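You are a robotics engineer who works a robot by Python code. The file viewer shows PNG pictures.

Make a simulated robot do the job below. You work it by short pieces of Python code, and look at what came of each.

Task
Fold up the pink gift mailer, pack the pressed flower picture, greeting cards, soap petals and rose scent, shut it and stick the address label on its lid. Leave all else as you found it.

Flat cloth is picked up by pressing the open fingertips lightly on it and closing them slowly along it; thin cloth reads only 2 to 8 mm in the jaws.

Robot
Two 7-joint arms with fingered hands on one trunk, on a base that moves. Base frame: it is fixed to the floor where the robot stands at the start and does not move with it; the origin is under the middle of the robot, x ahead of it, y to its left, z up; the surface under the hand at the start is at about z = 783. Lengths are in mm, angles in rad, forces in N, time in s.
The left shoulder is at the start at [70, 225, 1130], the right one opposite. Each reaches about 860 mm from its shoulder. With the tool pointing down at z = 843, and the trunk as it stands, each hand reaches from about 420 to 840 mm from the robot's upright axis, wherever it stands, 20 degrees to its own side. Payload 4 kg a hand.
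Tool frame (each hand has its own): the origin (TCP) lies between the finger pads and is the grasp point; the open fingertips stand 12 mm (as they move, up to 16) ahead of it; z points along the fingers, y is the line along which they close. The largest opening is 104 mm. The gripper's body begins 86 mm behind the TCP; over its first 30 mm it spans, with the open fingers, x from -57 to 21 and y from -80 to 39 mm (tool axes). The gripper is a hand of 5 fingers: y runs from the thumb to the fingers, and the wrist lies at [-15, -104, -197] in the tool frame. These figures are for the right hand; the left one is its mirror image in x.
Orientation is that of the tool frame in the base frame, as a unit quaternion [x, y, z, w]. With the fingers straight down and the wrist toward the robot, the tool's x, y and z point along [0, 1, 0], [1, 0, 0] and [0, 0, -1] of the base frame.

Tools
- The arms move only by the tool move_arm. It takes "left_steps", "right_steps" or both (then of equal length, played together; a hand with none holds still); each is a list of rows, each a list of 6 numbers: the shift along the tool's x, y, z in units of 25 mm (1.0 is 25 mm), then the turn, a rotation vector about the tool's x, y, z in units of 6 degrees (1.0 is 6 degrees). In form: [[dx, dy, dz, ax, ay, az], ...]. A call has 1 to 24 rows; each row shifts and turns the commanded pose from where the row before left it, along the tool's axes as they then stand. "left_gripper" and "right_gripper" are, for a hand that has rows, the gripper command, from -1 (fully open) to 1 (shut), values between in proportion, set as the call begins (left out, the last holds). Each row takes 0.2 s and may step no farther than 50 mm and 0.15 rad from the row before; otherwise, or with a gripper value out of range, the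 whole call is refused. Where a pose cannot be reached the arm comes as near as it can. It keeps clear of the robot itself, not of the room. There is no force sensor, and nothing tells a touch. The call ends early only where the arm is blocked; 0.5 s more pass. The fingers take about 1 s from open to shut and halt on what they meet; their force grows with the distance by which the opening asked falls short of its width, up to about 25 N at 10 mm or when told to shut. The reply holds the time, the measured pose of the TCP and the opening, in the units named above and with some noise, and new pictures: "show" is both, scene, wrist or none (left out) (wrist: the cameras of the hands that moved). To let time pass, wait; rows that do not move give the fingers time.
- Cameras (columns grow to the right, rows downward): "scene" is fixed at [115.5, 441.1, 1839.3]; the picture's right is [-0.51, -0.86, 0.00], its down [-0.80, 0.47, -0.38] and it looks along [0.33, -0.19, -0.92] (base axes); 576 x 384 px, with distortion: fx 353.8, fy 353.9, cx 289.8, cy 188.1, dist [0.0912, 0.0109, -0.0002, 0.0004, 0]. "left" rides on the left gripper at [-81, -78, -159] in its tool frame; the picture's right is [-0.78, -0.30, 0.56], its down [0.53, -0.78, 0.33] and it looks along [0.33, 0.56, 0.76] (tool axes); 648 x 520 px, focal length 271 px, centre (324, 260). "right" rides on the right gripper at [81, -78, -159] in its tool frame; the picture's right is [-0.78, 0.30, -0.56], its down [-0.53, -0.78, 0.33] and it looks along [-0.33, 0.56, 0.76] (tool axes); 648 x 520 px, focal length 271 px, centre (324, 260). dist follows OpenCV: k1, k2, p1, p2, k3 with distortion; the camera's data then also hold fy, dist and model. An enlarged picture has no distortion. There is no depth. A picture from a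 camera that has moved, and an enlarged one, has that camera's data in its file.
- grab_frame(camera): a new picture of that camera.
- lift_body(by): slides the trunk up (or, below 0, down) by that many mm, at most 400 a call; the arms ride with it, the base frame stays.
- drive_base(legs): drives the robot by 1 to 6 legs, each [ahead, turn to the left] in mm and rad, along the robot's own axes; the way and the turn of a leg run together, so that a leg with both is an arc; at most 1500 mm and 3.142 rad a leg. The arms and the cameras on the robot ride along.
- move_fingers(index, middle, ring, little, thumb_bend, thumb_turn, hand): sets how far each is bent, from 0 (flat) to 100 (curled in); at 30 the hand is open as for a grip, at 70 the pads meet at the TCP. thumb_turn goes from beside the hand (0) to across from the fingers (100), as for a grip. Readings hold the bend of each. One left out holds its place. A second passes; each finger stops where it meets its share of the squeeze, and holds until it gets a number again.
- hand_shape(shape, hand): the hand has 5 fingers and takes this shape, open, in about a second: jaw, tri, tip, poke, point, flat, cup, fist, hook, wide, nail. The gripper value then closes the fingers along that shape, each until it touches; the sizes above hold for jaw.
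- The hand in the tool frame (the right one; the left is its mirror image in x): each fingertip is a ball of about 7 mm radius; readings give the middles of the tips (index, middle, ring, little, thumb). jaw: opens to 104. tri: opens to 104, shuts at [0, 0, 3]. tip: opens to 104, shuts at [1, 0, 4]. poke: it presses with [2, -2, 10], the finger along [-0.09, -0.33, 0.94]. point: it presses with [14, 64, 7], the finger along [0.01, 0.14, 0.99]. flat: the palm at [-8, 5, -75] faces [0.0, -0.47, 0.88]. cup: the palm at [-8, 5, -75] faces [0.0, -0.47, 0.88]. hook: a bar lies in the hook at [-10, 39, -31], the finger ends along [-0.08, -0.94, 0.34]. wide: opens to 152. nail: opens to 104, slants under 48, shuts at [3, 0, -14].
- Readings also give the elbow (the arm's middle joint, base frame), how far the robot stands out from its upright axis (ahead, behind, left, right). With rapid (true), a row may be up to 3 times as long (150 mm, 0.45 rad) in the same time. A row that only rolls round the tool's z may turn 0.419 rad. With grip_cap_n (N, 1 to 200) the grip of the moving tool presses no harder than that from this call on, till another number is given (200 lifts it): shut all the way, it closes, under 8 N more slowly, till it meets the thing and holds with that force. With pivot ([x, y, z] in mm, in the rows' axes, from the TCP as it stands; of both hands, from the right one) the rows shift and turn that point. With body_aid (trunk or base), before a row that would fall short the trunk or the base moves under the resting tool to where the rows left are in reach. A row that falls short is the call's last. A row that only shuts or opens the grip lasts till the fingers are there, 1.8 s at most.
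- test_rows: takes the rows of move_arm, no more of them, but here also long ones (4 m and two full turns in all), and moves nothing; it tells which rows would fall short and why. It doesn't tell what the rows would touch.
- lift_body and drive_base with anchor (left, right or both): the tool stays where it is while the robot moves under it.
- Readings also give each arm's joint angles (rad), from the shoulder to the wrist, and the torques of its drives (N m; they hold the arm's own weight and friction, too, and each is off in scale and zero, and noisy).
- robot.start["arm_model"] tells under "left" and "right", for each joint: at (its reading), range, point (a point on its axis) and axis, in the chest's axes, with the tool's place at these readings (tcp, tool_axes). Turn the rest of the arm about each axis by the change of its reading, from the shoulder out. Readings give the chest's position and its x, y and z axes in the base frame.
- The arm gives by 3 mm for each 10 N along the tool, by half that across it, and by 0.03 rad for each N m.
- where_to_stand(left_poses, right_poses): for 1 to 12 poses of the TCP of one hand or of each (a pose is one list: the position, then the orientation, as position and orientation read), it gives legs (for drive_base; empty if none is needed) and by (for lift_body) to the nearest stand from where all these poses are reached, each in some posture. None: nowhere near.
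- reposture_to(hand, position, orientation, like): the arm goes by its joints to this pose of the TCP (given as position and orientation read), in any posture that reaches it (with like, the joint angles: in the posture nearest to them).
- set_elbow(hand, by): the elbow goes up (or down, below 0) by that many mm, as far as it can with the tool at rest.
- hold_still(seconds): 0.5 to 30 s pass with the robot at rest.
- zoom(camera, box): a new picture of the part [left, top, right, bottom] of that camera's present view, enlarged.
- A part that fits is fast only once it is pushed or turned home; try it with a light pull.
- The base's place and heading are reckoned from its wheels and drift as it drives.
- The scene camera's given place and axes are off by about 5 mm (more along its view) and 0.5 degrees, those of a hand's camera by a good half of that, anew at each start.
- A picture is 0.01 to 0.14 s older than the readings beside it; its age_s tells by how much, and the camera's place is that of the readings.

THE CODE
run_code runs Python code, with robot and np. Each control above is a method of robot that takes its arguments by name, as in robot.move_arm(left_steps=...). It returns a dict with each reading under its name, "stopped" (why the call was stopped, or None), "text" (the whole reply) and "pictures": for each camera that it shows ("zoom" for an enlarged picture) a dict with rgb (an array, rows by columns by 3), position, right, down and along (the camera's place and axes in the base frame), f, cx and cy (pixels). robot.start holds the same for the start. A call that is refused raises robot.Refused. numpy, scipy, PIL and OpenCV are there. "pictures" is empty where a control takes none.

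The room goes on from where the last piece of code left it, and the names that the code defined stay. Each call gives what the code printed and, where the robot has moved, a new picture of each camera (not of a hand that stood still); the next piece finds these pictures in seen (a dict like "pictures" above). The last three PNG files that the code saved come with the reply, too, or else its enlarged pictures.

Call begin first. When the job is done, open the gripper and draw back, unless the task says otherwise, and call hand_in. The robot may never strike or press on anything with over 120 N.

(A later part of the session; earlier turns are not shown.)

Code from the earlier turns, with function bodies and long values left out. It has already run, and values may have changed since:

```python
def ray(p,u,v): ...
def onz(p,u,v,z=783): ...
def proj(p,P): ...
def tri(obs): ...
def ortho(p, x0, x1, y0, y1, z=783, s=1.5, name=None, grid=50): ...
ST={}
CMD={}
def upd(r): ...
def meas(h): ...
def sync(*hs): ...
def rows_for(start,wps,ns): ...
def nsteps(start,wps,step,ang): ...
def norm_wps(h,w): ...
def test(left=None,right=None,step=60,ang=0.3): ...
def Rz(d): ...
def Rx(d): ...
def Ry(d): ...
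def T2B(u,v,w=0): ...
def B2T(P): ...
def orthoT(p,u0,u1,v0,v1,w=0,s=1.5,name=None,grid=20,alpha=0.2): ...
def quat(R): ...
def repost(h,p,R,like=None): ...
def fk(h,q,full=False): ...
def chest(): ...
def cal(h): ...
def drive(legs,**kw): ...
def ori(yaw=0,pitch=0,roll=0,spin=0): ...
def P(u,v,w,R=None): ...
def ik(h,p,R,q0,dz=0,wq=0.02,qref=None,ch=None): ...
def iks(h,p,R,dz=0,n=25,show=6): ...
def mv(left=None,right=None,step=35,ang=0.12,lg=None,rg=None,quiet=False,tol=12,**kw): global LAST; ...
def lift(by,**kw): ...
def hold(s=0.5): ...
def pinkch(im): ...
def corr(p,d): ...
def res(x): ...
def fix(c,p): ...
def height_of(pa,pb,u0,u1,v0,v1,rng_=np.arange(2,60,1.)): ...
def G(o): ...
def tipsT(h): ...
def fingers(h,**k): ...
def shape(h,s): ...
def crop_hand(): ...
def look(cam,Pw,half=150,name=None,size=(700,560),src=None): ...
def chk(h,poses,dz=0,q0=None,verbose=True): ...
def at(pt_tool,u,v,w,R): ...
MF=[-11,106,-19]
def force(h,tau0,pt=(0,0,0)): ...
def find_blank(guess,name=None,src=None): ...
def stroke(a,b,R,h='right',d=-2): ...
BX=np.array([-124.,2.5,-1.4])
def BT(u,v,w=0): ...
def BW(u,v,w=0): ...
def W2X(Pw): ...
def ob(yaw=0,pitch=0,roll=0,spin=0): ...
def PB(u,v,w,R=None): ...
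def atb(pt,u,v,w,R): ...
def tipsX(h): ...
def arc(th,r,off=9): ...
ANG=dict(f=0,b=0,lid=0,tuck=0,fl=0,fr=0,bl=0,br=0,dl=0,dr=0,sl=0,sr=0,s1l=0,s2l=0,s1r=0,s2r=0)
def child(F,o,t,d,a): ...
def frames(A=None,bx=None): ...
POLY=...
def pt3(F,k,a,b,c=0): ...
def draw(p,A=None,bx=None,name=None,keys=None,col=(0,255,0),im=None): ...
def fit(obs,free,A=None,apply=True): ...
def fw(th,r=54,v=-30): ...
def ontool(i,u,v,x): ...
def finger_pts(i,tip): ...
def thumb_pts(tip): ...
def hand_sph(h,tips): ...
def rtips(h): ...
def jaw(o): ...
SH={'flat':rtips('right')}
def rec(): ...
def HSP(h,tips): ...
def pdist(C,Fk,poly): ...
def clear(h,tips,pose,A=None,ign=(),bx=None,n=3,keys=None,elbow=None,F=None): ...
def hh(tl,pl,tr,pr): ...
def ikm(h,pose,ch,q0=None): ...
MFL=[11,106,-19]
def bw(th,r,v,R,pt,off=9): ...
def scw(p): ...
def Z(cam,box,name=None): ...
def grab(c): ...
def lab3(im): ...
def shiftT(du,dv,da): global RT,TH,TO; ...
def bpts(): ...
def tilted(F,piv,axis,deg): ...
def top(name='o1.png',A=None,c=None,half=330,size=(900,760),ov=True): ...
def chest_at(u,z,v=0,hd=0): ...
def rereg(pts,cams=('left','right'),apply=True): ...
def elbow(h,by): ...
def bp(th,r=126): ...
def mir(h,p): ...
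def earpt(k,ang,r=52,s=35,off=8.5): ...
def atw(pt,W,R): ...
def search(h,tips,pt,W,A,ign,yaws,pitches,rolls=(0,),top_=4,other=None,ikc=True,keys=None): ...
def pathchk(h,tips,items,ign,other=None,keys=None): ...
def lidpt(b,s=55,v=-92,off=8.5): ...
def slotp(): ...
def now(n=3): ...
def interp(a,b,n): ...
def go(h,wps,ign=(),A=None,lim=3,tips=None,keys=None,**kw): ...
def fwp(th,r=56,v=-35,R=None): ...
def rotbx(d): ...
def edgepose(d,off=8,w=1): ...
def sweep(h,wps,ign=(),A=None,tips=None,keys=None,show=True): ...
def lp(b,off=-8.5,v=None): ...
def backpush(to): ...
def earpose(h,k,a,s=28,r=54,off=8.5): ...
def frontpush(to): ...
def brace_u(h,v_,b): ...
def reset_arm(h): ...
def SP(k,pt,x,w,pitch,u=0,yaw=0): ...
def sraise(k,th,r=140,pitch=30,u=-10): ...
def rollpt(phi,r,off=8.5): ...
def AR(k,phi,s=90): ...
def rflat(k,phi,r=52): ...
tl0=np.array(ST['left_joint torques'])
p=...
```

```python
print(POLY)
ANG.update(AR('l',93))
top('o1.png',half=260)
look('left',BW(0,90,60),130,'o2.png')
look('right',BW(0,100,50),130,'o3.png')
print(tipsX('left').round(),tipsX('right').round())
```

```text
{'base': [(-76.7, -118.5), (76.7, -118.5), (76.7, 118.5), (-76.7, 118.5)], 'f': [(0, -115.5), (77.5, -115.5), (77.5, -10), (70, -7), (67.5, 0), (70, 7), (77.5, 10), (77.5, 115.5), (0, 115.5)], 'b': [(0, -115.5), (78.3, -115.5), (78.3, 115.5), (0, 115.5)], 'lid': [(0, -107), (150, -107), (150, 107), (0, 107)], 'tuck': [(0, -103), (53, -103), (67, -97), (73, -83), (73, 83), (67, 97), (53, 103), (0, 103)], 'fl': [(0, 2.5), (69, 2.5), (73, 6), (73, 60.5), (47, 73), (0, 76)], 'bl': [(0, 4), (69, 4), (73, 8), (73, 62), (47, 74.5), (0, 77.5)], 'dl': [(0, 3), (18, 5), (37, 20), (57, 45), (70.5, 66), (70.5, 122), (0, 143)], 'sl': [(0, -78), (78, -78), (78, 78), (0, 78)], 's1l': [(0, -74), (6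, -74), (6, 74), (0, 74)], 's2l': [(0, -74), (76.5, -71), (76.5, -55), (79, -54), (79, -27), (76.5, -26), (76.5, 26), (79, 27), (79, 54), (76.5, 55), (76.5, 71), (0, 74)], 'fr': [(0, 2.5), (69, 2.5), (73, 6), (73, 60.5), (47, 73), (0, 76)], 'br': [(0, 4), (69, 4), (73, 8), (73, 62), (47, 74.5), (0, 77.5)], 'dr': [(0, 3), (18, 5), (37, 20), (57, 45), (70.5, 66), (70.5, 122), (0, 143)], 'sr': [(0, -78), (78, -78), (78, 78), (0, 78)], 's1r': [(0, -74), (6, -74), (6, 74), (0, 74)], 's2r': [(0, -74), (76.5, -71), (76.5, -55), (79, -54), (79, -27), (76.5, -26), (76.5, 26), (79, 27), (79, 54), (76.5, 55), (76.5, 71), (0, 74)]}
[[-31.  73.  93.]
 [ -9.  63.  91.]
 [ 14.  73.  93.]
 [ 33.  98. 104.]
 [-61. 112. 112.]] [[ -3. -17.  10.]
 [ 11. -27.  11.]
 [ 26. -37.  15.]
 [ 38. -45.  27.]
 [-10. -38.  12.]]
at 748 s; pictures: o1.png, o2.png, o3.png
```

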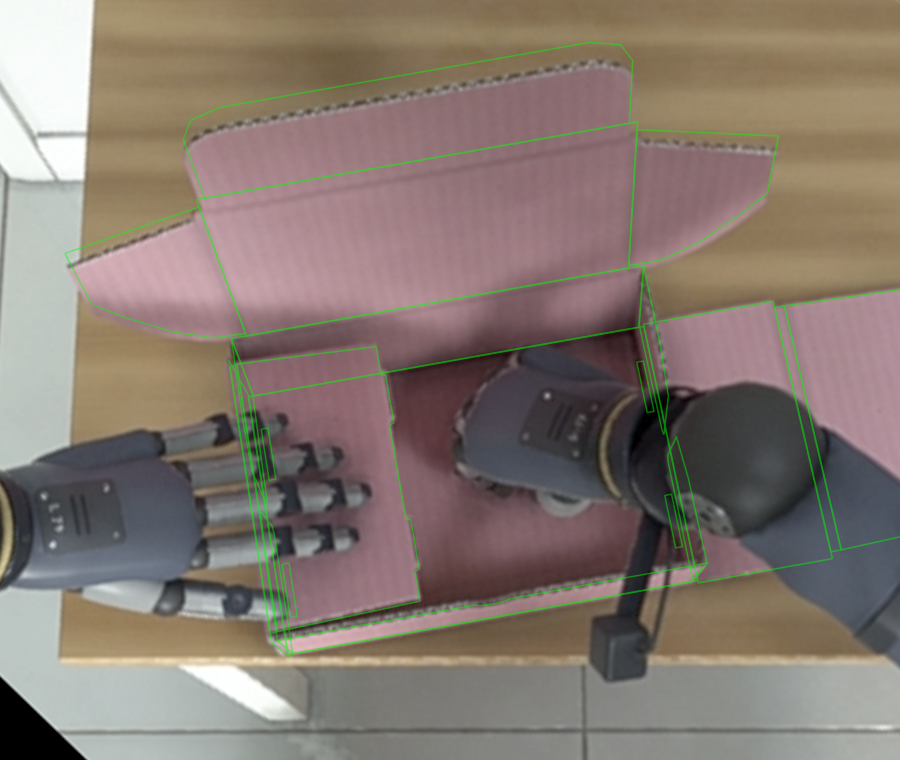

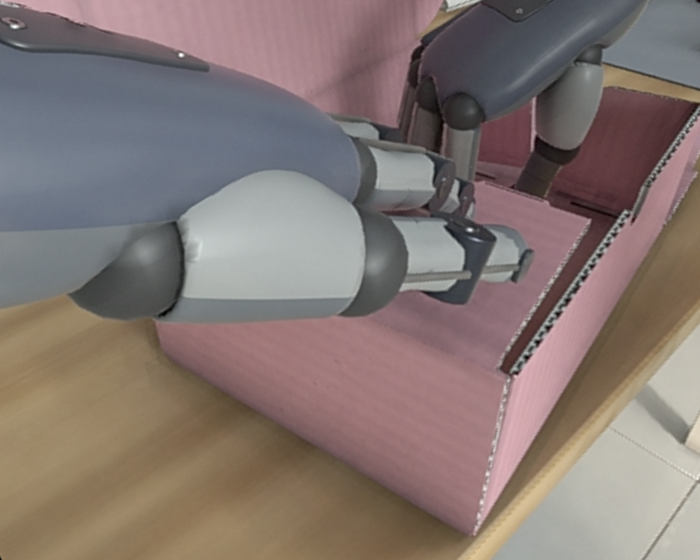

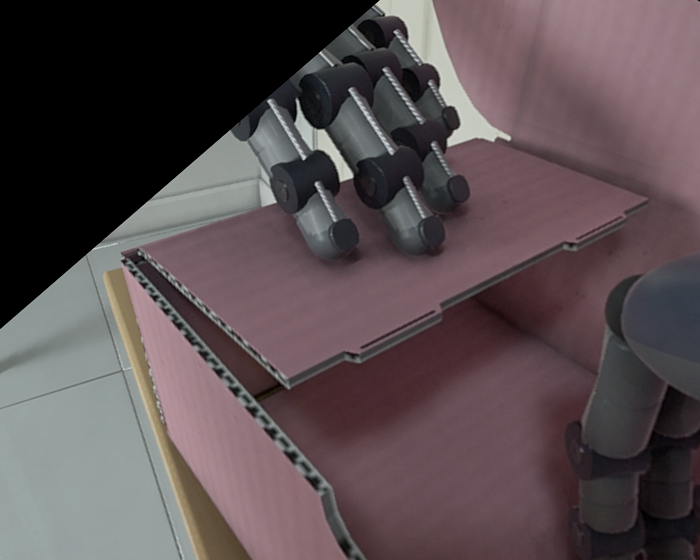

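```python
print([k for k in ST if k.startswith('left')])
print({k:ST[k] for k in ST if k.startswith('left') and ('bend' in k or 'finger' in k or 'shape' in k)})
for tt in (25,50):
    fingers('left',thumb_turn=tt)
    print(tt,ST['left_fingertips'][4],tipsX('left')[[1,4]].round(1).tolist())
look('left',BW(0,120,60),130,'o2.png')
```

```text
['left_position', 'left_orientation', 'left_opening', 'left_shape', 'left_bend', 'left_fingertips', 'left_joint angles', 'left_joint torques', 'left_elbow', "left joints allow a turn about the tool's z of", 'left hand out of reach, approached as far as the arm can']
{'left_shape': 'flat', 'left_bend': [1.0, 0.0, 0.0, 1.0, 70.0, 0.0], 'left_fingertips': [[-11.7, 95.7, -24.9], [10.2, 107.1, -21.8], [33.1, 98.2, -23.8], [53.8, 75.0, -37.0], [-39.6, 56.7, -46.7]]}
25 [-39.5, 54.0, -41.8] [[-8.9, 62.7, 89.7], [-61.4, 114.1, 106.8]]
50 [-38.7, 51.8, -41.6] [[-8.7, 62.4, 89.9], [-60.7, 116.4, 106.5]]
at 751 s; pictures: scene, left, o2.png
```

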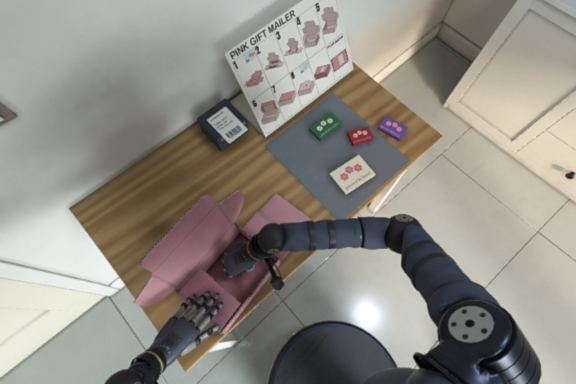

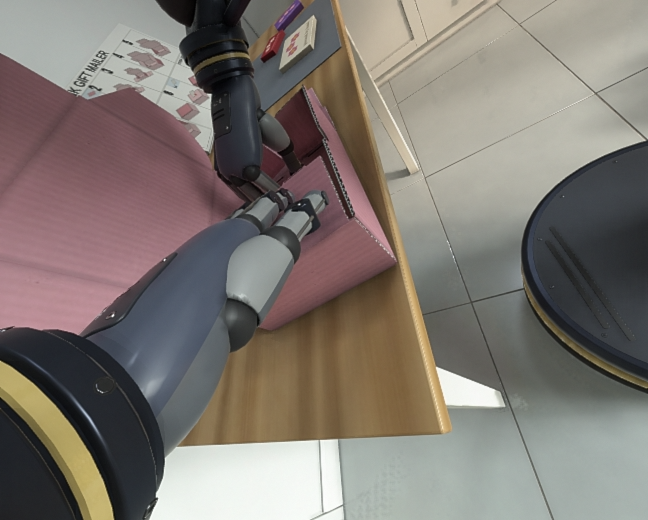

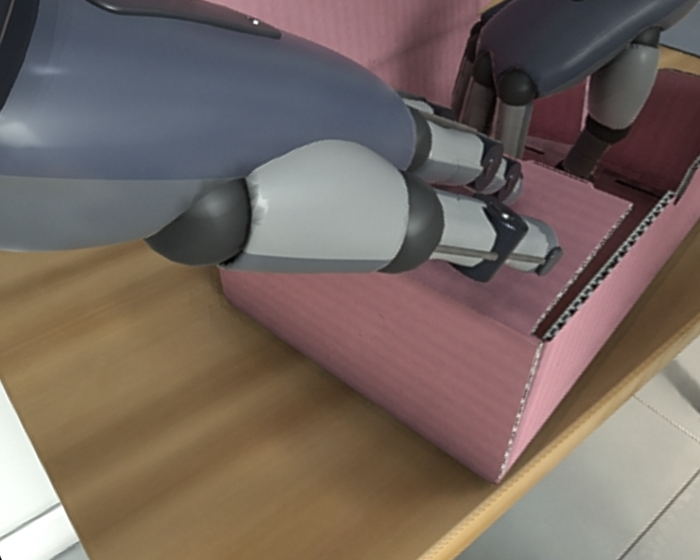

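```python
print(ST['left_bend'],ST['left_shape'],ST['left_fingertips'])
hold(1.0)
print(ST['left_bend'],ST['left_fingertips'][4])
print(ST['right_bend'],ST['right_fingertips'])
print({k:np.round(v).tolist() for k,v in SH.items()})
```

```text
[0.0, 0.0, 0.0, 1.0, 32.0, 9.0] fingers [[-12.6, 96.0, -23.8], [10.4, 107.0, -20.6], [33.1, 98.2, -23.8], [53.8, 75.0, -37.0], [-38.7, 51.8, -41.6]]
[0.0, 0.0, 0.0, 1.0, 32.0, 20.0] [-37.8, 53.1, -38.1]
[68.0, 68.0, 68.0, 68.0, 67.0, 100.0] [[5.5, 10.2, 4.0], [-10.8, 10.0, 3.9], [-28.8, 11.4, -0.6], [-43.3, 11.8, -12.2], [0.1, -10.9, 2.1]]
{'flat': [[13.0, 97.0, -24.0], [-11.0, 106.0, -20.0], [-34.0, 98.0, -24.0], [-55.0, 75.0, -36.0], [40.0, 57.0, -46.0]], 'point': [[14.0, 63.0, -0.0], [-10.0, -7.0, -56.0], [-25.0, -9.0, -63.0], [-38.0, -10.0, -67.0], [19.0, 30.0, -26.0]], 'poke': [[2.0, -0.0, 2.0], [-9.0, -4.0, -46.0], [-24.0, -8.0, -54.0], [-37.0, -8.0, -61.0], [6.0, -2.0, -42.0]], 'hook': [[9.0, 33.0, -17.0], [-10.0, 36.0, -10.0], [-29.0, 31.0, -15.0], [-47.0, 20.0, -30.0], [50.0, 48.0, -42.0]], 'fist': [[5.0, -5.0, -58.0], [-10.0, -7.0, -56.0], [-25.0, -9.0, -62.0], [-38.0, -10.0, -66.0], [20.0, 18.0, -20.0]], 'jaw': [[6.0, 60.0, 3.0], [-10.0, 59.0, 4.0], [-27.0, 60.0, 0.0], [-43.0, 57.0, -19.0], [0.0, -59.0, 1.0]]}
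at 752 s; pictures: scene
```

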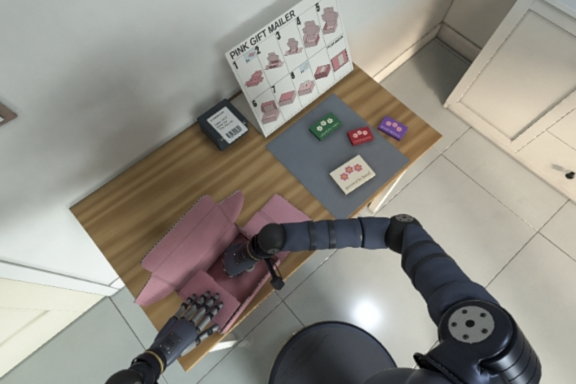

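```python
for i in range(3):
    hold(1.0)
    print(ST['left_bend'],ST['left_fingertips'][4],tipsX('left')[[1,4]].round(1).tolist())
look('left',BW(0,120,60),130,'o2.png')
```

```text
[0.0, 0.0, 0.0, 1.0, 70.0, 2.0] [-38.3, 53.3, -41.3] [[-9.3, 64.4, 89.5], [-60.4, 115.0, 106.2]]
[0.0, 0.0, 0.0, 1.0, 70.0, 6.0] [-38.2, 54.0, -40.4] [[-9.3, 64.4, 89.5], [-60.2, 114.2, 105.3]]
[0.0, 0.0, 0.0, 1.0, 70.0, 2.0] [-38.6, 53.1, -41.0] [[-9.2, 64.4, 89.4], [-60.6, 115.1, 105.8]]
at 755 s; pictures: scene, o2.png
```

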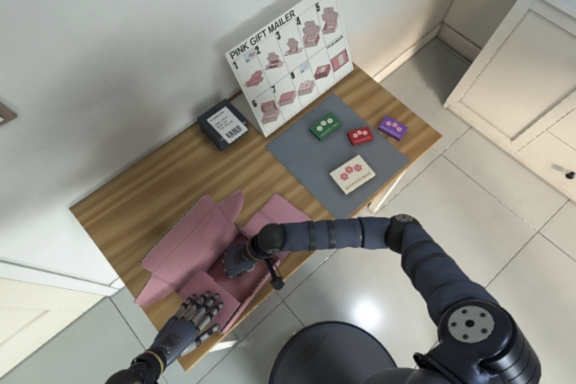

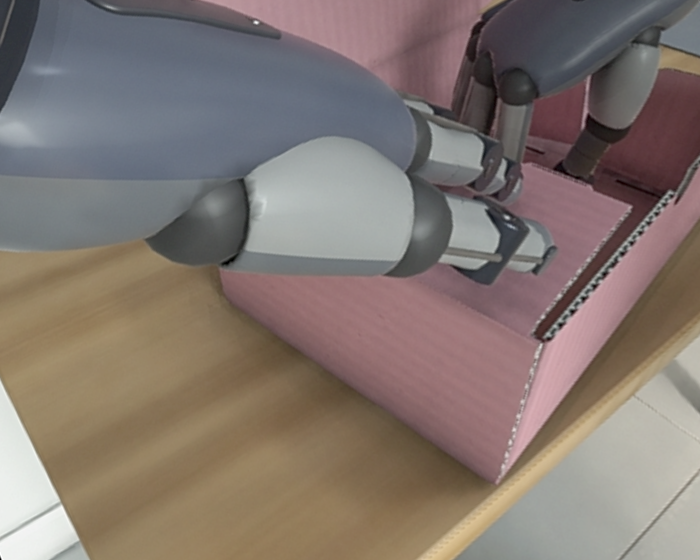

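```python
r=fingers('left',thumb_bend=30,thumb_turn=40)
print(r['text'][:600])
print(ST['left_bend'],ST['left_fingertips'][4],tipsX('left')[[1,4]].round(1).tolist())
hold(0.7)
print(ST['left_bend'],ST['left_fingertips'][4],tipsX('left')[[1,4]].round(1).tolist())
look('left',BW(0,120,60),130,'o2.png')
```

```text
time: 756.1
left_position: [195.9, 642.8, 841.3]
left_orientation: [0.974, 0.225, 0.011, 0.036]
left_opening: 114.3
left_shape: fingers
left_bend: [0.0, 0.0, 0.0, 1.0, 32.0, 29.0]
left_fingertips: [[-12.6, 96.0, -23.8], [10.0, 105.0, -20.4], [33.1, 98.2, -23.8], [53.8, 75.0, -37.0], [-84.0, -11.0, -29.6]]
left_joint angles: [0.665, 0.911, -1.035, 1.827, 1.496, -0.906, -0.775]
left_joint torques: [10.98, 5.32, 6.29, 2.46, 0.32, 0.06, 0.11]
left_elbow: [-117.4, 896.5, 1065.7]
right_position: [290.9, 470.1, 795.2]
right_orientation: [0.106, 0.994, 0.0, -0.001]
right_opening: 5.5
right_shape: jaw

[0.0, 0.0, 0.0, 1.0, 32.0, 29.0] [-84.0, -11.0, -29.6] [[-9.2, 64.5, 89.4], [-109.2, 175.8, 89.4]]
[0.0, 0.0, 0.0, 1.0, 30.0, 37.0] [-83.6, -50.4, -30.9] [[-9.3, 64.4, 89.5], [-110.9, 215.1, 87.8]]
at 757 s; pictures: scene, left, o2.png
```

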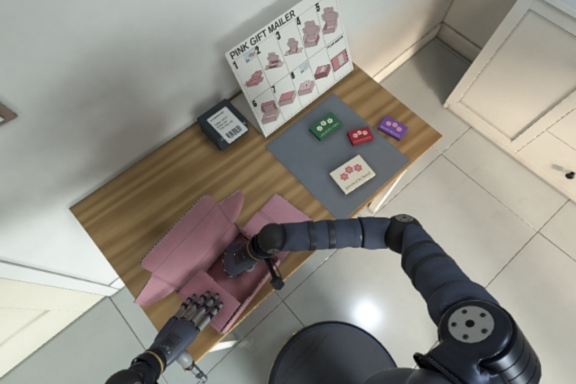

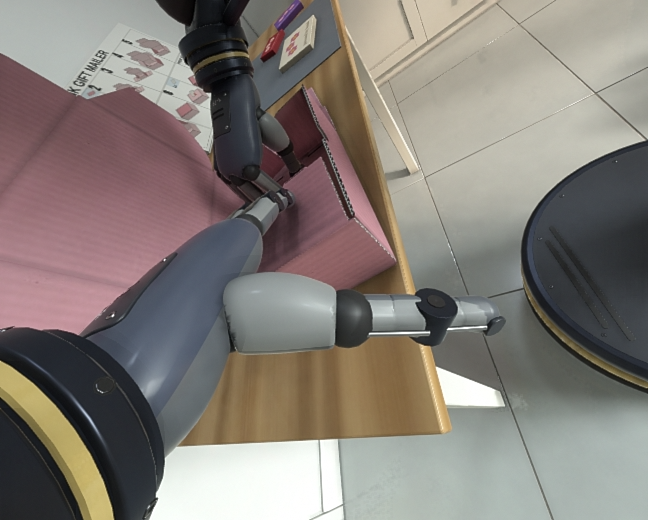

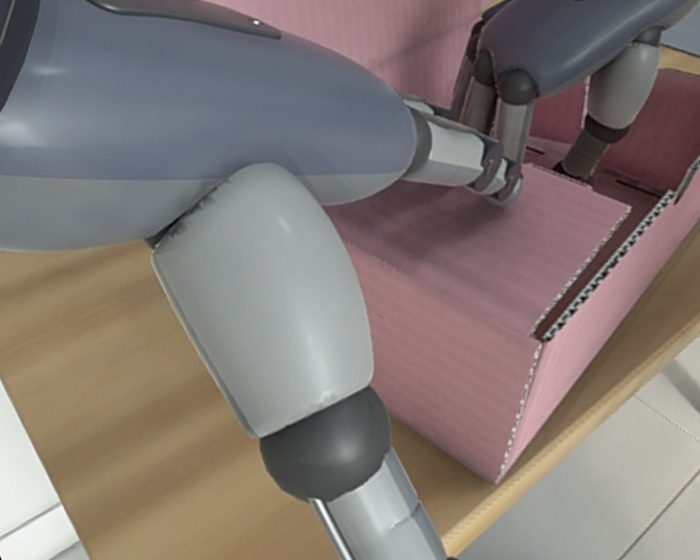

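```python
fingers('left',thumb_bend=30,thumb_turn=100); hold(1.0)
print(ST['left_bend'],ST['left_fingertips'][4],tipsX('left')[[1,4]].round(1).tolist())
def setf(h,b,**k):
    return fingers(h,index=b,middle=b,ring=b,little=b,**k)
for b,pitch in ((6,5),(12,7)):
    setf('left',b); t=np.array(ST['left_fingertips'])
    print(b,ST['left_bend'],t[:4].tolist(),tipsX('left').round().tolist())
    x,w=rollpt(96,48)
    mv(left=SP('l',t[1],x,w,pitch,u=-8,yaw=3),step=10,ang=0.05)
    print(tipsX('left').round().tolist())
look('right',BW(0,100,50),130,'o3.png');
```

```text
[0.0, 0.0, 0.0, 1.0, 31.0, 98.0] [-0.1, -59.5, 2.2] [[-9.2, 64.5, 89.4], [-27.6, 226.1, 54.4]]
6 [6.0, 5.0, 6.0, 8.0, 31.0, 98.0] [[-10.5, 90.7, -17.2], [10.6, 97.9, -12.7], [30.2, 90.8, -16.7], [52.8, 71.8, -31.9]] [[-30.0, 76.0, 85.0], [-8.0, 70.0, 81.0], [11.0, 78.0, 85.0], [32.0, 99.0, 99.0], [-27.0, 225.0, 55.0]]
left T [-146.4  197.9   66. ] err [0.4 1.9 0.7] ang 0.6 open 135.7 q [0.66, 0.91, -1.03, 1.83, 1.51, -0.9, -0.78]
[[-29.0, 74.0, 92.0], [-6.0, 68.0, 85.0], [12.0, 76.0, 91.0], [33.0, 97.0, 105.0], [-26.0, 222.0, 58.0]]
12 [12.0, 11.0, 12.0, 12.0, 33.0, 99.0] [[-8.5, 83.6, -10.8], [11.3, 90.6, -5.6], [31.3, 84.0, -11.8], [52.3, 69.2, -27.2]] [[-27.0, 79.0, 86.0], [-7.0, 73.0, 82.0], [12.0, 81.0, 87.0], [32.0, 98.0, 101.0], [-26.0, 220.0, 59.0]]
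left T [-146.   189.6   69.7] err [-0.2  0.7 -0.2] ang 0.2 open 128.0 q [0.66, 0.9, -1.02, 1.83, 1.54, -0.89, -0.8]
[[-28.0, 73.0, 91.0], [-8.0, 70.0, 84.0], [11.0, 74.0, 92.0], [31.0, 92.0, 105.0], [-27.0, 213.0, 60.0]]
at 762 s; pictures: scene, left, o3.png
```

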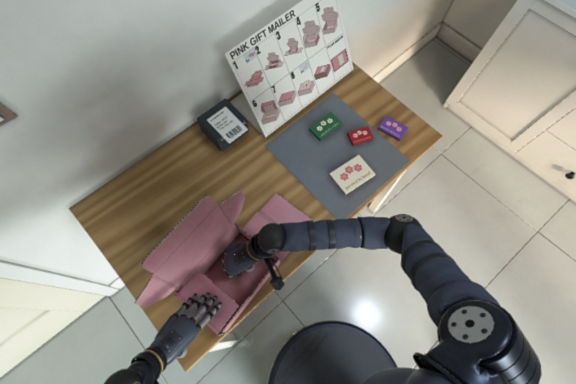

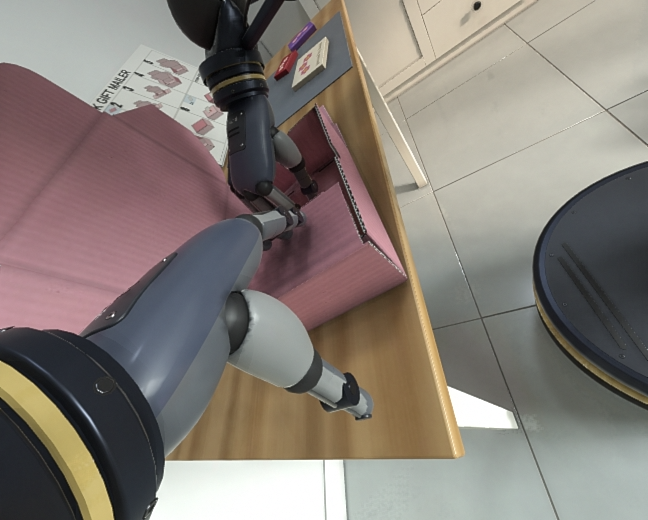

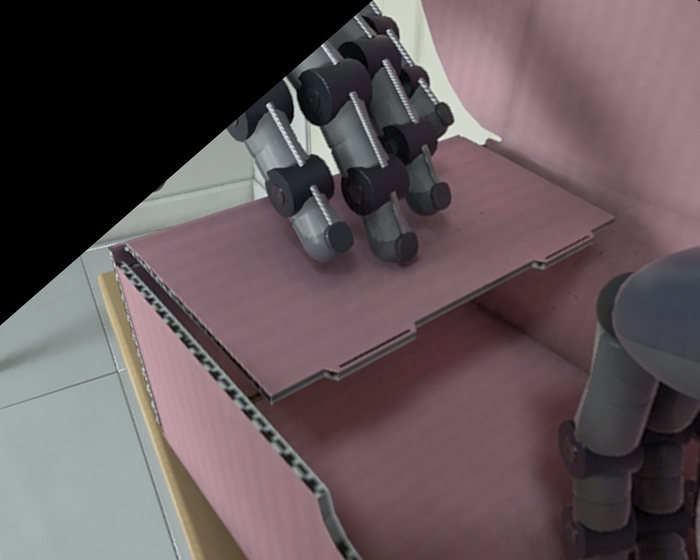

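```python
for b,pitch,tb in ((18,10,38),(24,13,46),(30,16,52)):
    setf('left',b,thumb_bend=tb,thumb_turn=100); t=np.array(ST['left_fingertips'])
    print(b,ST['left_bend'],t.tolist(),tipsX('left').round().tolist())
    x,w=rollpt(97,48)
    mv(left=SP('l',t[1],x,w,pitch,u=-7,yaw=2),step=10,ang=0.05)
    print(tipsX('left').round().tolist())
look('left',BW(0,120,60),130,'o2.png')
look('right',BW(0,100,50),130,'o3.png');
```

```text
18 [17.0, 15.0, 18.0, 20.0, 9.0, 100.0] [[-7.5, 75.2, -6.3], [10.8, 83.9, -2.5], [30.3, 75.7, -6.8], [49.6, 62.2, -23.3], [0.8, -55.0, 1.6]] [[-28.0, 81.0, 85.0], [-9.0, 73.0, 83.0], [10.0, 83.0, 86.0], [29.0, 99.0, 101.0], [-26.0, 210.0, 61.0]]
left T [-141.8  183.8   67. ] err [-0.5  1.1 -1.5] ang 0.2 open 114.4 q [0.64, 0.88, -1.0, 1.8, 1.6, -0.87, -0.88]
[[-26.0, 75.0, 85.0], [-8.0, 69.0, 82.0], [12.0, 76.0, 87.0], [31.0, 93.0, 101.0], [-22.0, 202.0, 56.0]]
24 [26.0, 26.0, 24.0, 28.0, 38.0, 98.0] [[-6.8, 65.1, -0.2], [10.9, 64.9, 3.0], [27.2, 67.6, -2.1], [48.3, 58.7, -18.9], [0.3, -44.9, 2.3]] [[-25.0, 82.0, 80.0], [-8.0, 83.0, 77.0], [9.0, 81.0, 82.0], [29.0, 94.0, 97.0], [-22.0, 190.0, 58.0]]
left T [-138.8  165.4   73.3] err [-1.1  0.7 -0.6] ang 0.3 open 91.8 q [0.63, 0.86, -0.99, 1.79, 1.61, -0.84, -0.88]
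[[-26.0, 64.0, 89.0], [-8.0, 61.0, 88.0], [8.0, 65.0, 91.0], [28.0, 79.0, 107.0], [-22.0, 167.0, 62.0]]
30 [30.0, 26.0, 30.0, 33.0, 53.0, 100.0] [[-6.1, 59.4, 2.6], [10.8, 65.3, 1.8], [27.1, 60.1, -0.2], [46.0, 53.3, -16.3], [-0.4, -30.4, 2.5]] [[-25.0, 71.0, 84.0], [-8.0, 66.0, 86.0], [8.0, 72.0, 87.0], [26.0, 83.0, 101.0], [-23.0, 159.0, 64.0]]
left T [-137.2  164.1   68.9] err [ 0.2 -0.  -0.4] ang 0.4 open 69.8 q [0.59, 0.85, -0.96, 1.77, 1.68, -0.81, -0.98]
[[-25.0, 76.0, 79.0], [-7.0, 75.0, 80.0], [9.0, 71.0, 86.0], [28.0, 83.0, 100.0], [-21.0, 157.0, 58.0]]
at 769 s; pictures: scene, left, o2.png, o3.png
```

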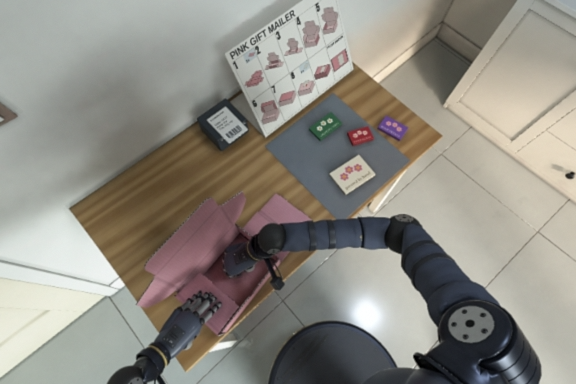

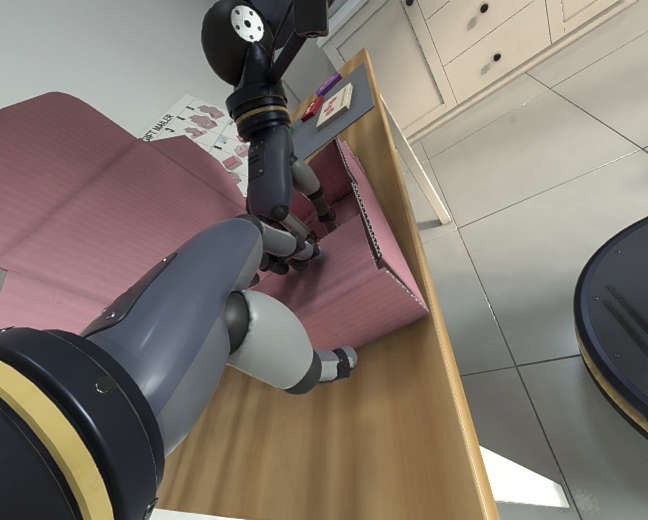

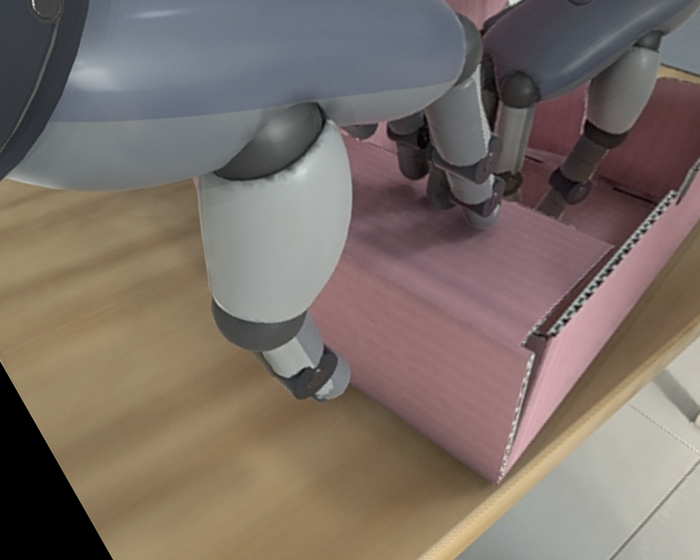

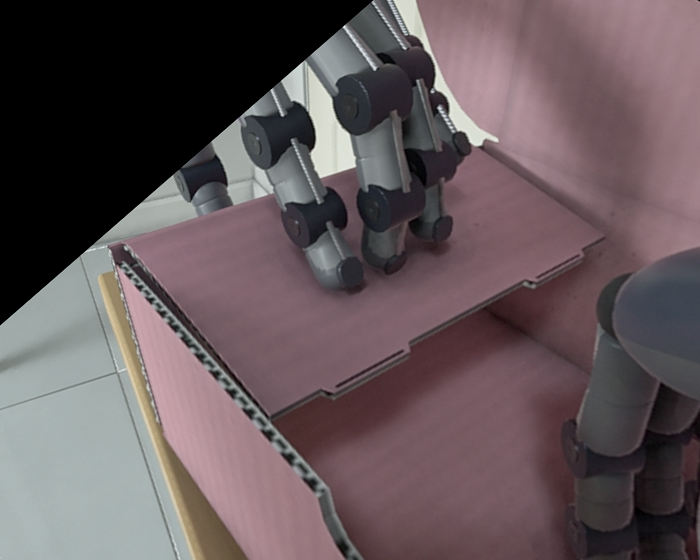

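```python
shape('left','jaw'); hold(0.5); print(ST['left_bend'],tipsX('left').round().tolist())
def jawpose(k,fx,fw,o,pitch,u=-7,yaw=2):
    h='left' if k=='l' else 'right'
    return SP(k,mir(h,jaw(o)[1]),fx,fw,pitch,u=u,yaw=yaw)
fx,fw=rollpt(102,47)
for o,p in ((88,16),(72,16),(58,16)):
    mv(left=jawpose('l',fx,fw,o,p),lg=G(o),step=10,ang=0.05)
    print(ST['left_bend'],tipsX('left').round().tolist())
look('left',BW(0,120,60),130,'o2.png')
look('right',BW(0,100,50),130,'o3.png');
```

```text
[30.0, 30.0, 30.0, 32.0, 34.0, 97.0] [[-24.0, 73.0, 80.0], [-7.0, 72.0, 80.0], [9.0, 72.0, 85.0], [25.0, 83.0, 100.0], [-22.0, 186.0, 49.0]]
left T [-136.5  153.7   70.7] err [-1.4  1.7 -0.4] ang 0.6 open 90.9 q [0.6, 0.83, -0.97, 1.77, 1.65, -0.81, -0.94]
[35.0, 36.0, 36.0, 35.0, 37.0, 98.0] [[-25.0, 69.0, 77.0], [-8.0, 68.0, 81.0], [8.0, 70.0, 86.0], [24.0, 74.0, 102.0], [-23.0, 167.0, 53.0]]
left T [-133.1  146.1   73.1] err [ 0.3  1.6 -0.2] ang 0.6 open 69.3 q [0.61, 0.81, -0.98, 1.77, 1.62, -0.81, -0.92]
[42.0, 43.0, 42.0, 42.0, 43.0, 100.0] [[-24.0, 67.0, 81.0], [-7.0, 69.0, 81.0], [9.0, 68.0, 86.0], [25.0, 71.0, 100.0], [-20.0, 146.0, 59.0]]
left T [-133.4  138.7   74.5] err [-1.3  0.8 -0.7] ang 0.6 open 61.2 q [0.62, 0.8, -0.99, 1.77, 1.61, -0.82, -0.89]
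[48.0, 47.0, 47.0, 48.0, 46.0, 99.0] [[-25.0, 67.0, 81.0], [-8.0, 67.0, 81.0], [7.0, 68.0, 84.0], [23.0, 72.0, 98.0], [-22.0, 139.0, 60.0]]
at 773 s; pictures: scene, left, o2.png, o3.png
```

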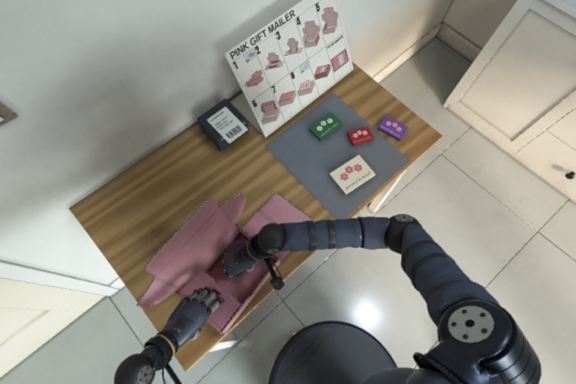

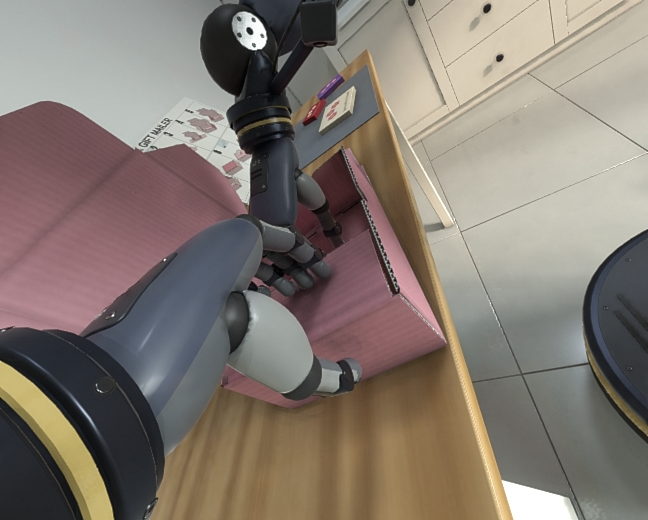

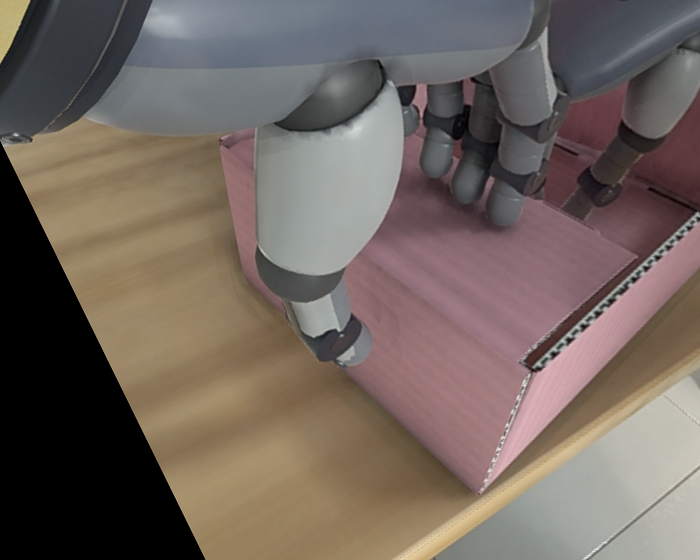

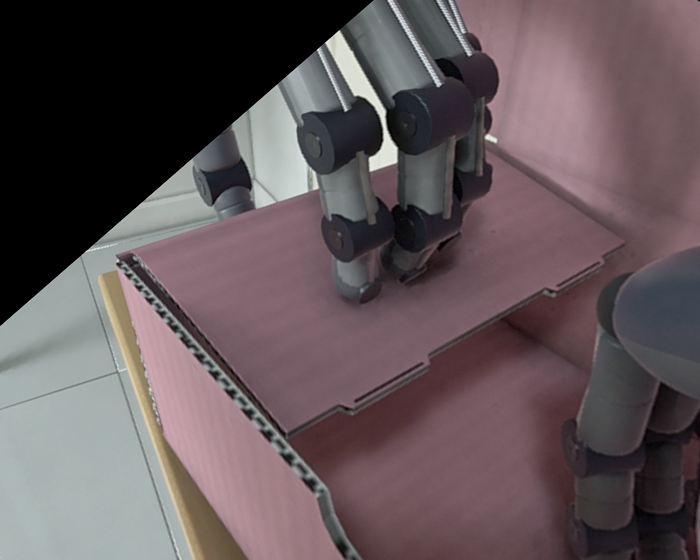

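```python
def rollpose(k,phi,r=47,u=-5,yaw=1,tx=-9.5):
    fx,fw=rollpt(phi,r); pitch=np.interp(phi,[100,120,140,160,180],[16,10,5,1,0])
    d=(fx-tx)/np.cos(np.radians(pitch)); o=max(0,(d-15)*104/104)
    return jawpose(k,fx,fw,o,pitch,u,yaw),o
for phi in (110,120,130,140):
    po,o=rollpose('l',phi)
    mv(left=po,lg=G(o),step=6,ang=0.04)
    print(phi,round(o),ST['left_bend'],tipsX('left').round().tolist())
look('left',BW(0,120,50),130,'o2.png')
look('right',BW(0,100,40),130,'o3.png');
```

```text
left T [-128.6  136.7   72.6] err [0.1 2.2 1.3] ang 0.3 open 39.7 q [0.66, 0.77, -1.01, 1.75, 1.56, -0.86, -0.85]
110 48 [58.0, 56.0, 59.0, 59.0, 53.0, 100.0] [[-21.0, 75.0, 75.0], [-4.0, 74.0, 75.0], [11.0, 79.0, 77.0], [27.0, 81.0, 90.0], [-18.0, 125.0, 65.0]]
left T [-129.9  135.6   64.6] err [-1.1  0.3 -0. ] ang 0.5 open 44.1 q [0.68, 0.76, -1.04, 1.75, 1.49, -0.88, -0.79]
120 46 [56.0, 53.0, 57.0, 57.0, 54.0, 100.0] [[-22.0, 71.0, 66.0], [-5.0, 70.0, 66.0], [10.0, 75.0, 69.0], [26.0, 76.0, 81.0], [-19.0, 128.0, 56.0]]
left T [-129.6  137.1   58.5] err [-0.6  0.5  0.3] ang 0.5 open 40.3 q [0.7, 0.74, -1.06, 1.75, 1.45, -0.9, -0.75]
130 42 [53.0, 53.0, 53.0, 54.0, 54.0, 100.0] [[-23.0, 72.0, 58.0], [-5.0, 71.0, 58.0], [10.0, 72.0, 63.0], [27.0, 72.0, 75.0], [-18.0, 130.0, 53.0]]
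left T [-129.7  140.    51.7] err [-0.3  1.3 -0.6] ang 0.3 open 35.2 q [0.72, 0.73, -1.08, 1.74, 1.41, -0.92, -0.71]
140 37 [57.0, 56.0, 58.0, 60.0, 58.0, 100.0] [[-23.0, 77.0, 50.0], [-5.0, 77.0, 51.0], [10.0, 80.0, 54.0], [27.0, 82.0, 66.0], [-18.0, 125.0, 46.0]]
at 777 s; pictures: scene, left, o2.png, o3.png
```

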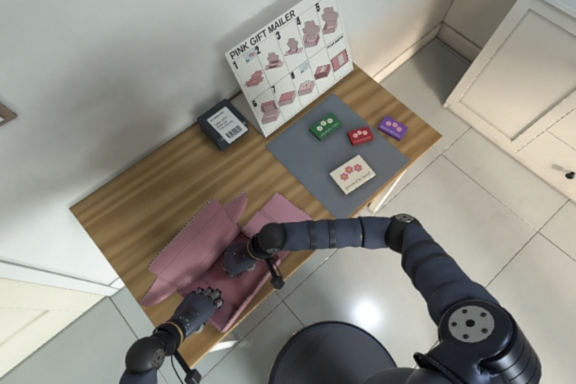

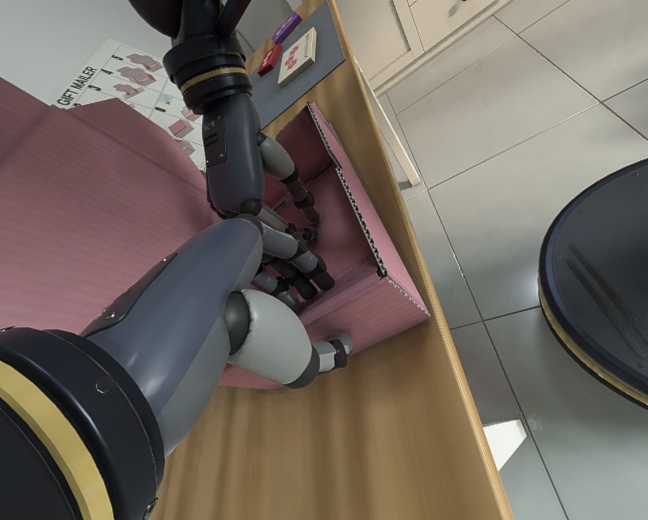

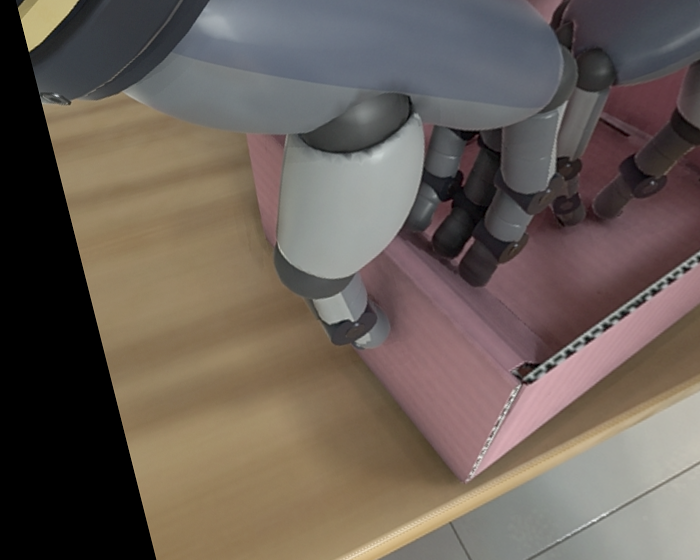

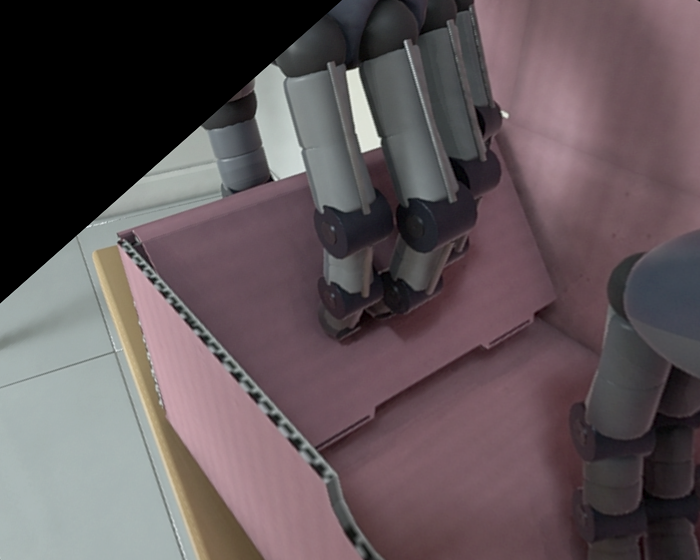

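```python
for phi in (150,160,170):
    po,o=rollpose('l',phi,r=50)
    mv(left=po,lg=G(o),step=6,ang=0.04)
    print(phi,round(o),ST['left_bend'],tipsX('left').round().tolist())
look('left',BW(0,120,50),130,'o2.png')
look('right',BW(0,100,30),110,'o3.png');
```

```text
left T [-130.2  142.3   43.9] err [-0.5  1.6 -0.4] ang 0.1 open 30.0 q [0.72, 0.72, -1.1, 1.73, 1.38, -0.94, -0.7]
150 33 [58.0, 57.0, 59.0, 61.0, 59.0, 100.0] [[-22.0, 82.0, 42.0], [-5.0, 81.0, 42.0], [11.0, 84.0, 45.0], [26.0, 87.0, 56.0], [-18.0, 126.0, 40.0]]
left T [-129.8  145.4   38.8] err [ 0.4  1.3 -0.8] ang 0.5 open 28.4 q [0.73, 0.71, -1.11, 1.72, 1.34, -0.96, -0.67]
160 26 [62.0, 60.0, 60.0, 62.0, 60.0, 100.0] [[-21.0, 89.0, 37.0], [-4.0, 88.0, 37.0], [12.0, 89.0, 39.0], [28.0, 90.0, 51.0], [-17.0, 125.0, 37.0]]
left T [-130.3  145.8   39. ] err [ 0.5 -2.2  3.4] ang 0.6 open 24.7 q [0.73, 0.72, -1.11, 1.72, 1.35, -0.96, -0.68]
170 18 [61.0, 61.0, 61.0, 63.0, 61.0, 100.0] [[-22.0, 90.0, 36.0], [-5.0, 89.0, 36.0], [11.0, 89.0, 39.0], [27.0, 92.0, 51.0], [-16.0, 125.0, 38.0]]
at 779 s; pictures: scene, left, o2.png, o3.png
```

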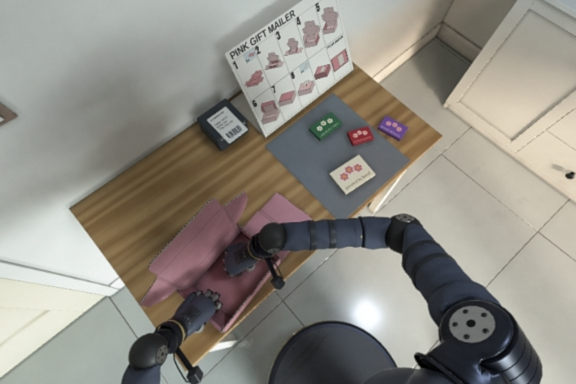

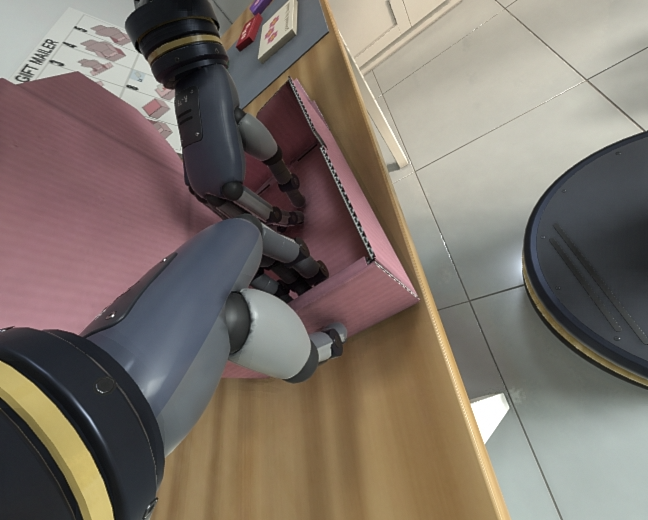

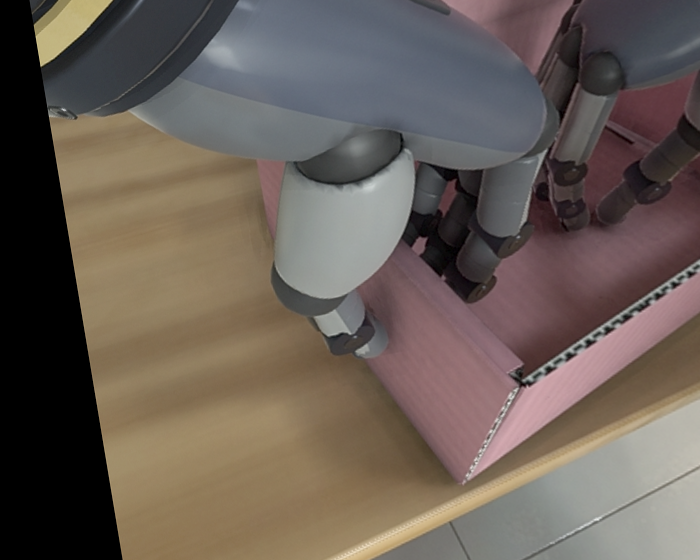

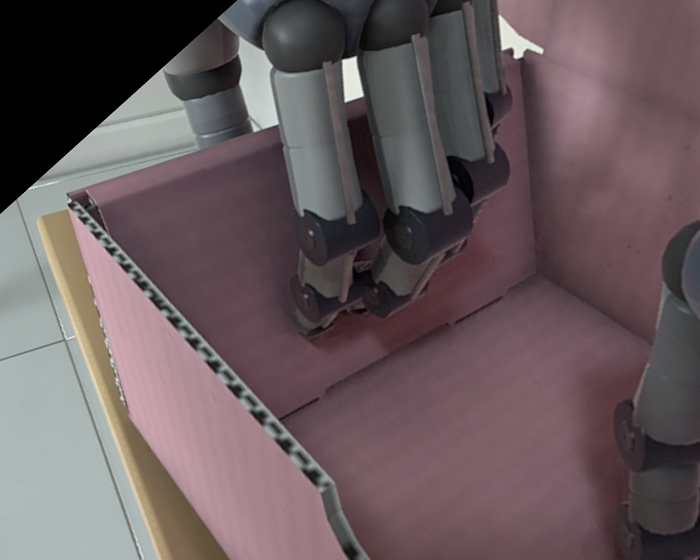

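```python
print(W2X(meas('left')[0]))
for x,w,o in ((10,42,16),(6.5,43,8),(3.5,43,0)):
    mv(left=SP('l',(0,0,0),x,w,0,u=-16,yaw=1),lg=G(o),step=3,ang=0.04); 
    print(o,ST['left_bend'],tipsX('left').round().tolist())
hold(0.7); print(ST['left_opening'],tipsX('left').round().tolist())
look('left',BW(0,120,50),130,'o2.png')
look('right',BW(0,100,30),110,'o3.png');
```

```text
[-16.2 108.9  39. ]
left T [-130.8  147.1   41. ] err [-0.8  1.6 -1. ] ang 0.4 open 21.1 q [0.74, 0.71, -1.12, 1.73, 1.34, -0.97, -0.66]
16 [62.0, 62.0, 62.0, 65.0, 63.0, 100.0] [[-22.0, 94.0, 38.0], [-6.0, 92.0, 39.0], [12.0, 93.0, 41.0], [26.0, 95.0, 53.0], [-17.0, 126.0, 39.0]]
left T [-129.5  149.2   40.6] err [ 1.2  0.3 -2.4] ang 0.4 open 18.8 q [0.74, 0.72, -1.11, 1.73, 1.34, -0.97, -0.67]
8 [63.0, 62.0, 62.0, 66.0, 63.0, 100.0] [[-20.0, 96.0, 37.0], [-4.0, 94.0, 38.0], [13.0, 95.0, 41.0], [27.0, 99.0, 52.0], [-15.0, 126.0, 38.0]]
left T [-130.6  151.9   41.9] err [ 0.6  0.1 -1.1] ang 0.4 open 18.3 q [0.74, 0.73, -1.11, 1.73, 1.35, -0.97, -0.68]
0 [63.0, 62.0, 63.0, 66.0, 64.0, 100.0] [[-22.0, 99.0, 38.0], [-5.0, 97.0, 40.0], [12.0, 97.0, 42.0], [26.0, 102.0, 54.0], [-16.0, 127.0, 40.0]]
18.3 [[-21.0, 99.0, 37.0], [-4.0, 100.0, 39.0], [12.0, 98.0, 42.0], [26.0, 102.0, 54.0], [-16.0, 127.0, 40.0]]
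at 783 s; pictures: scene, right, left, o2.png, o3.png
```

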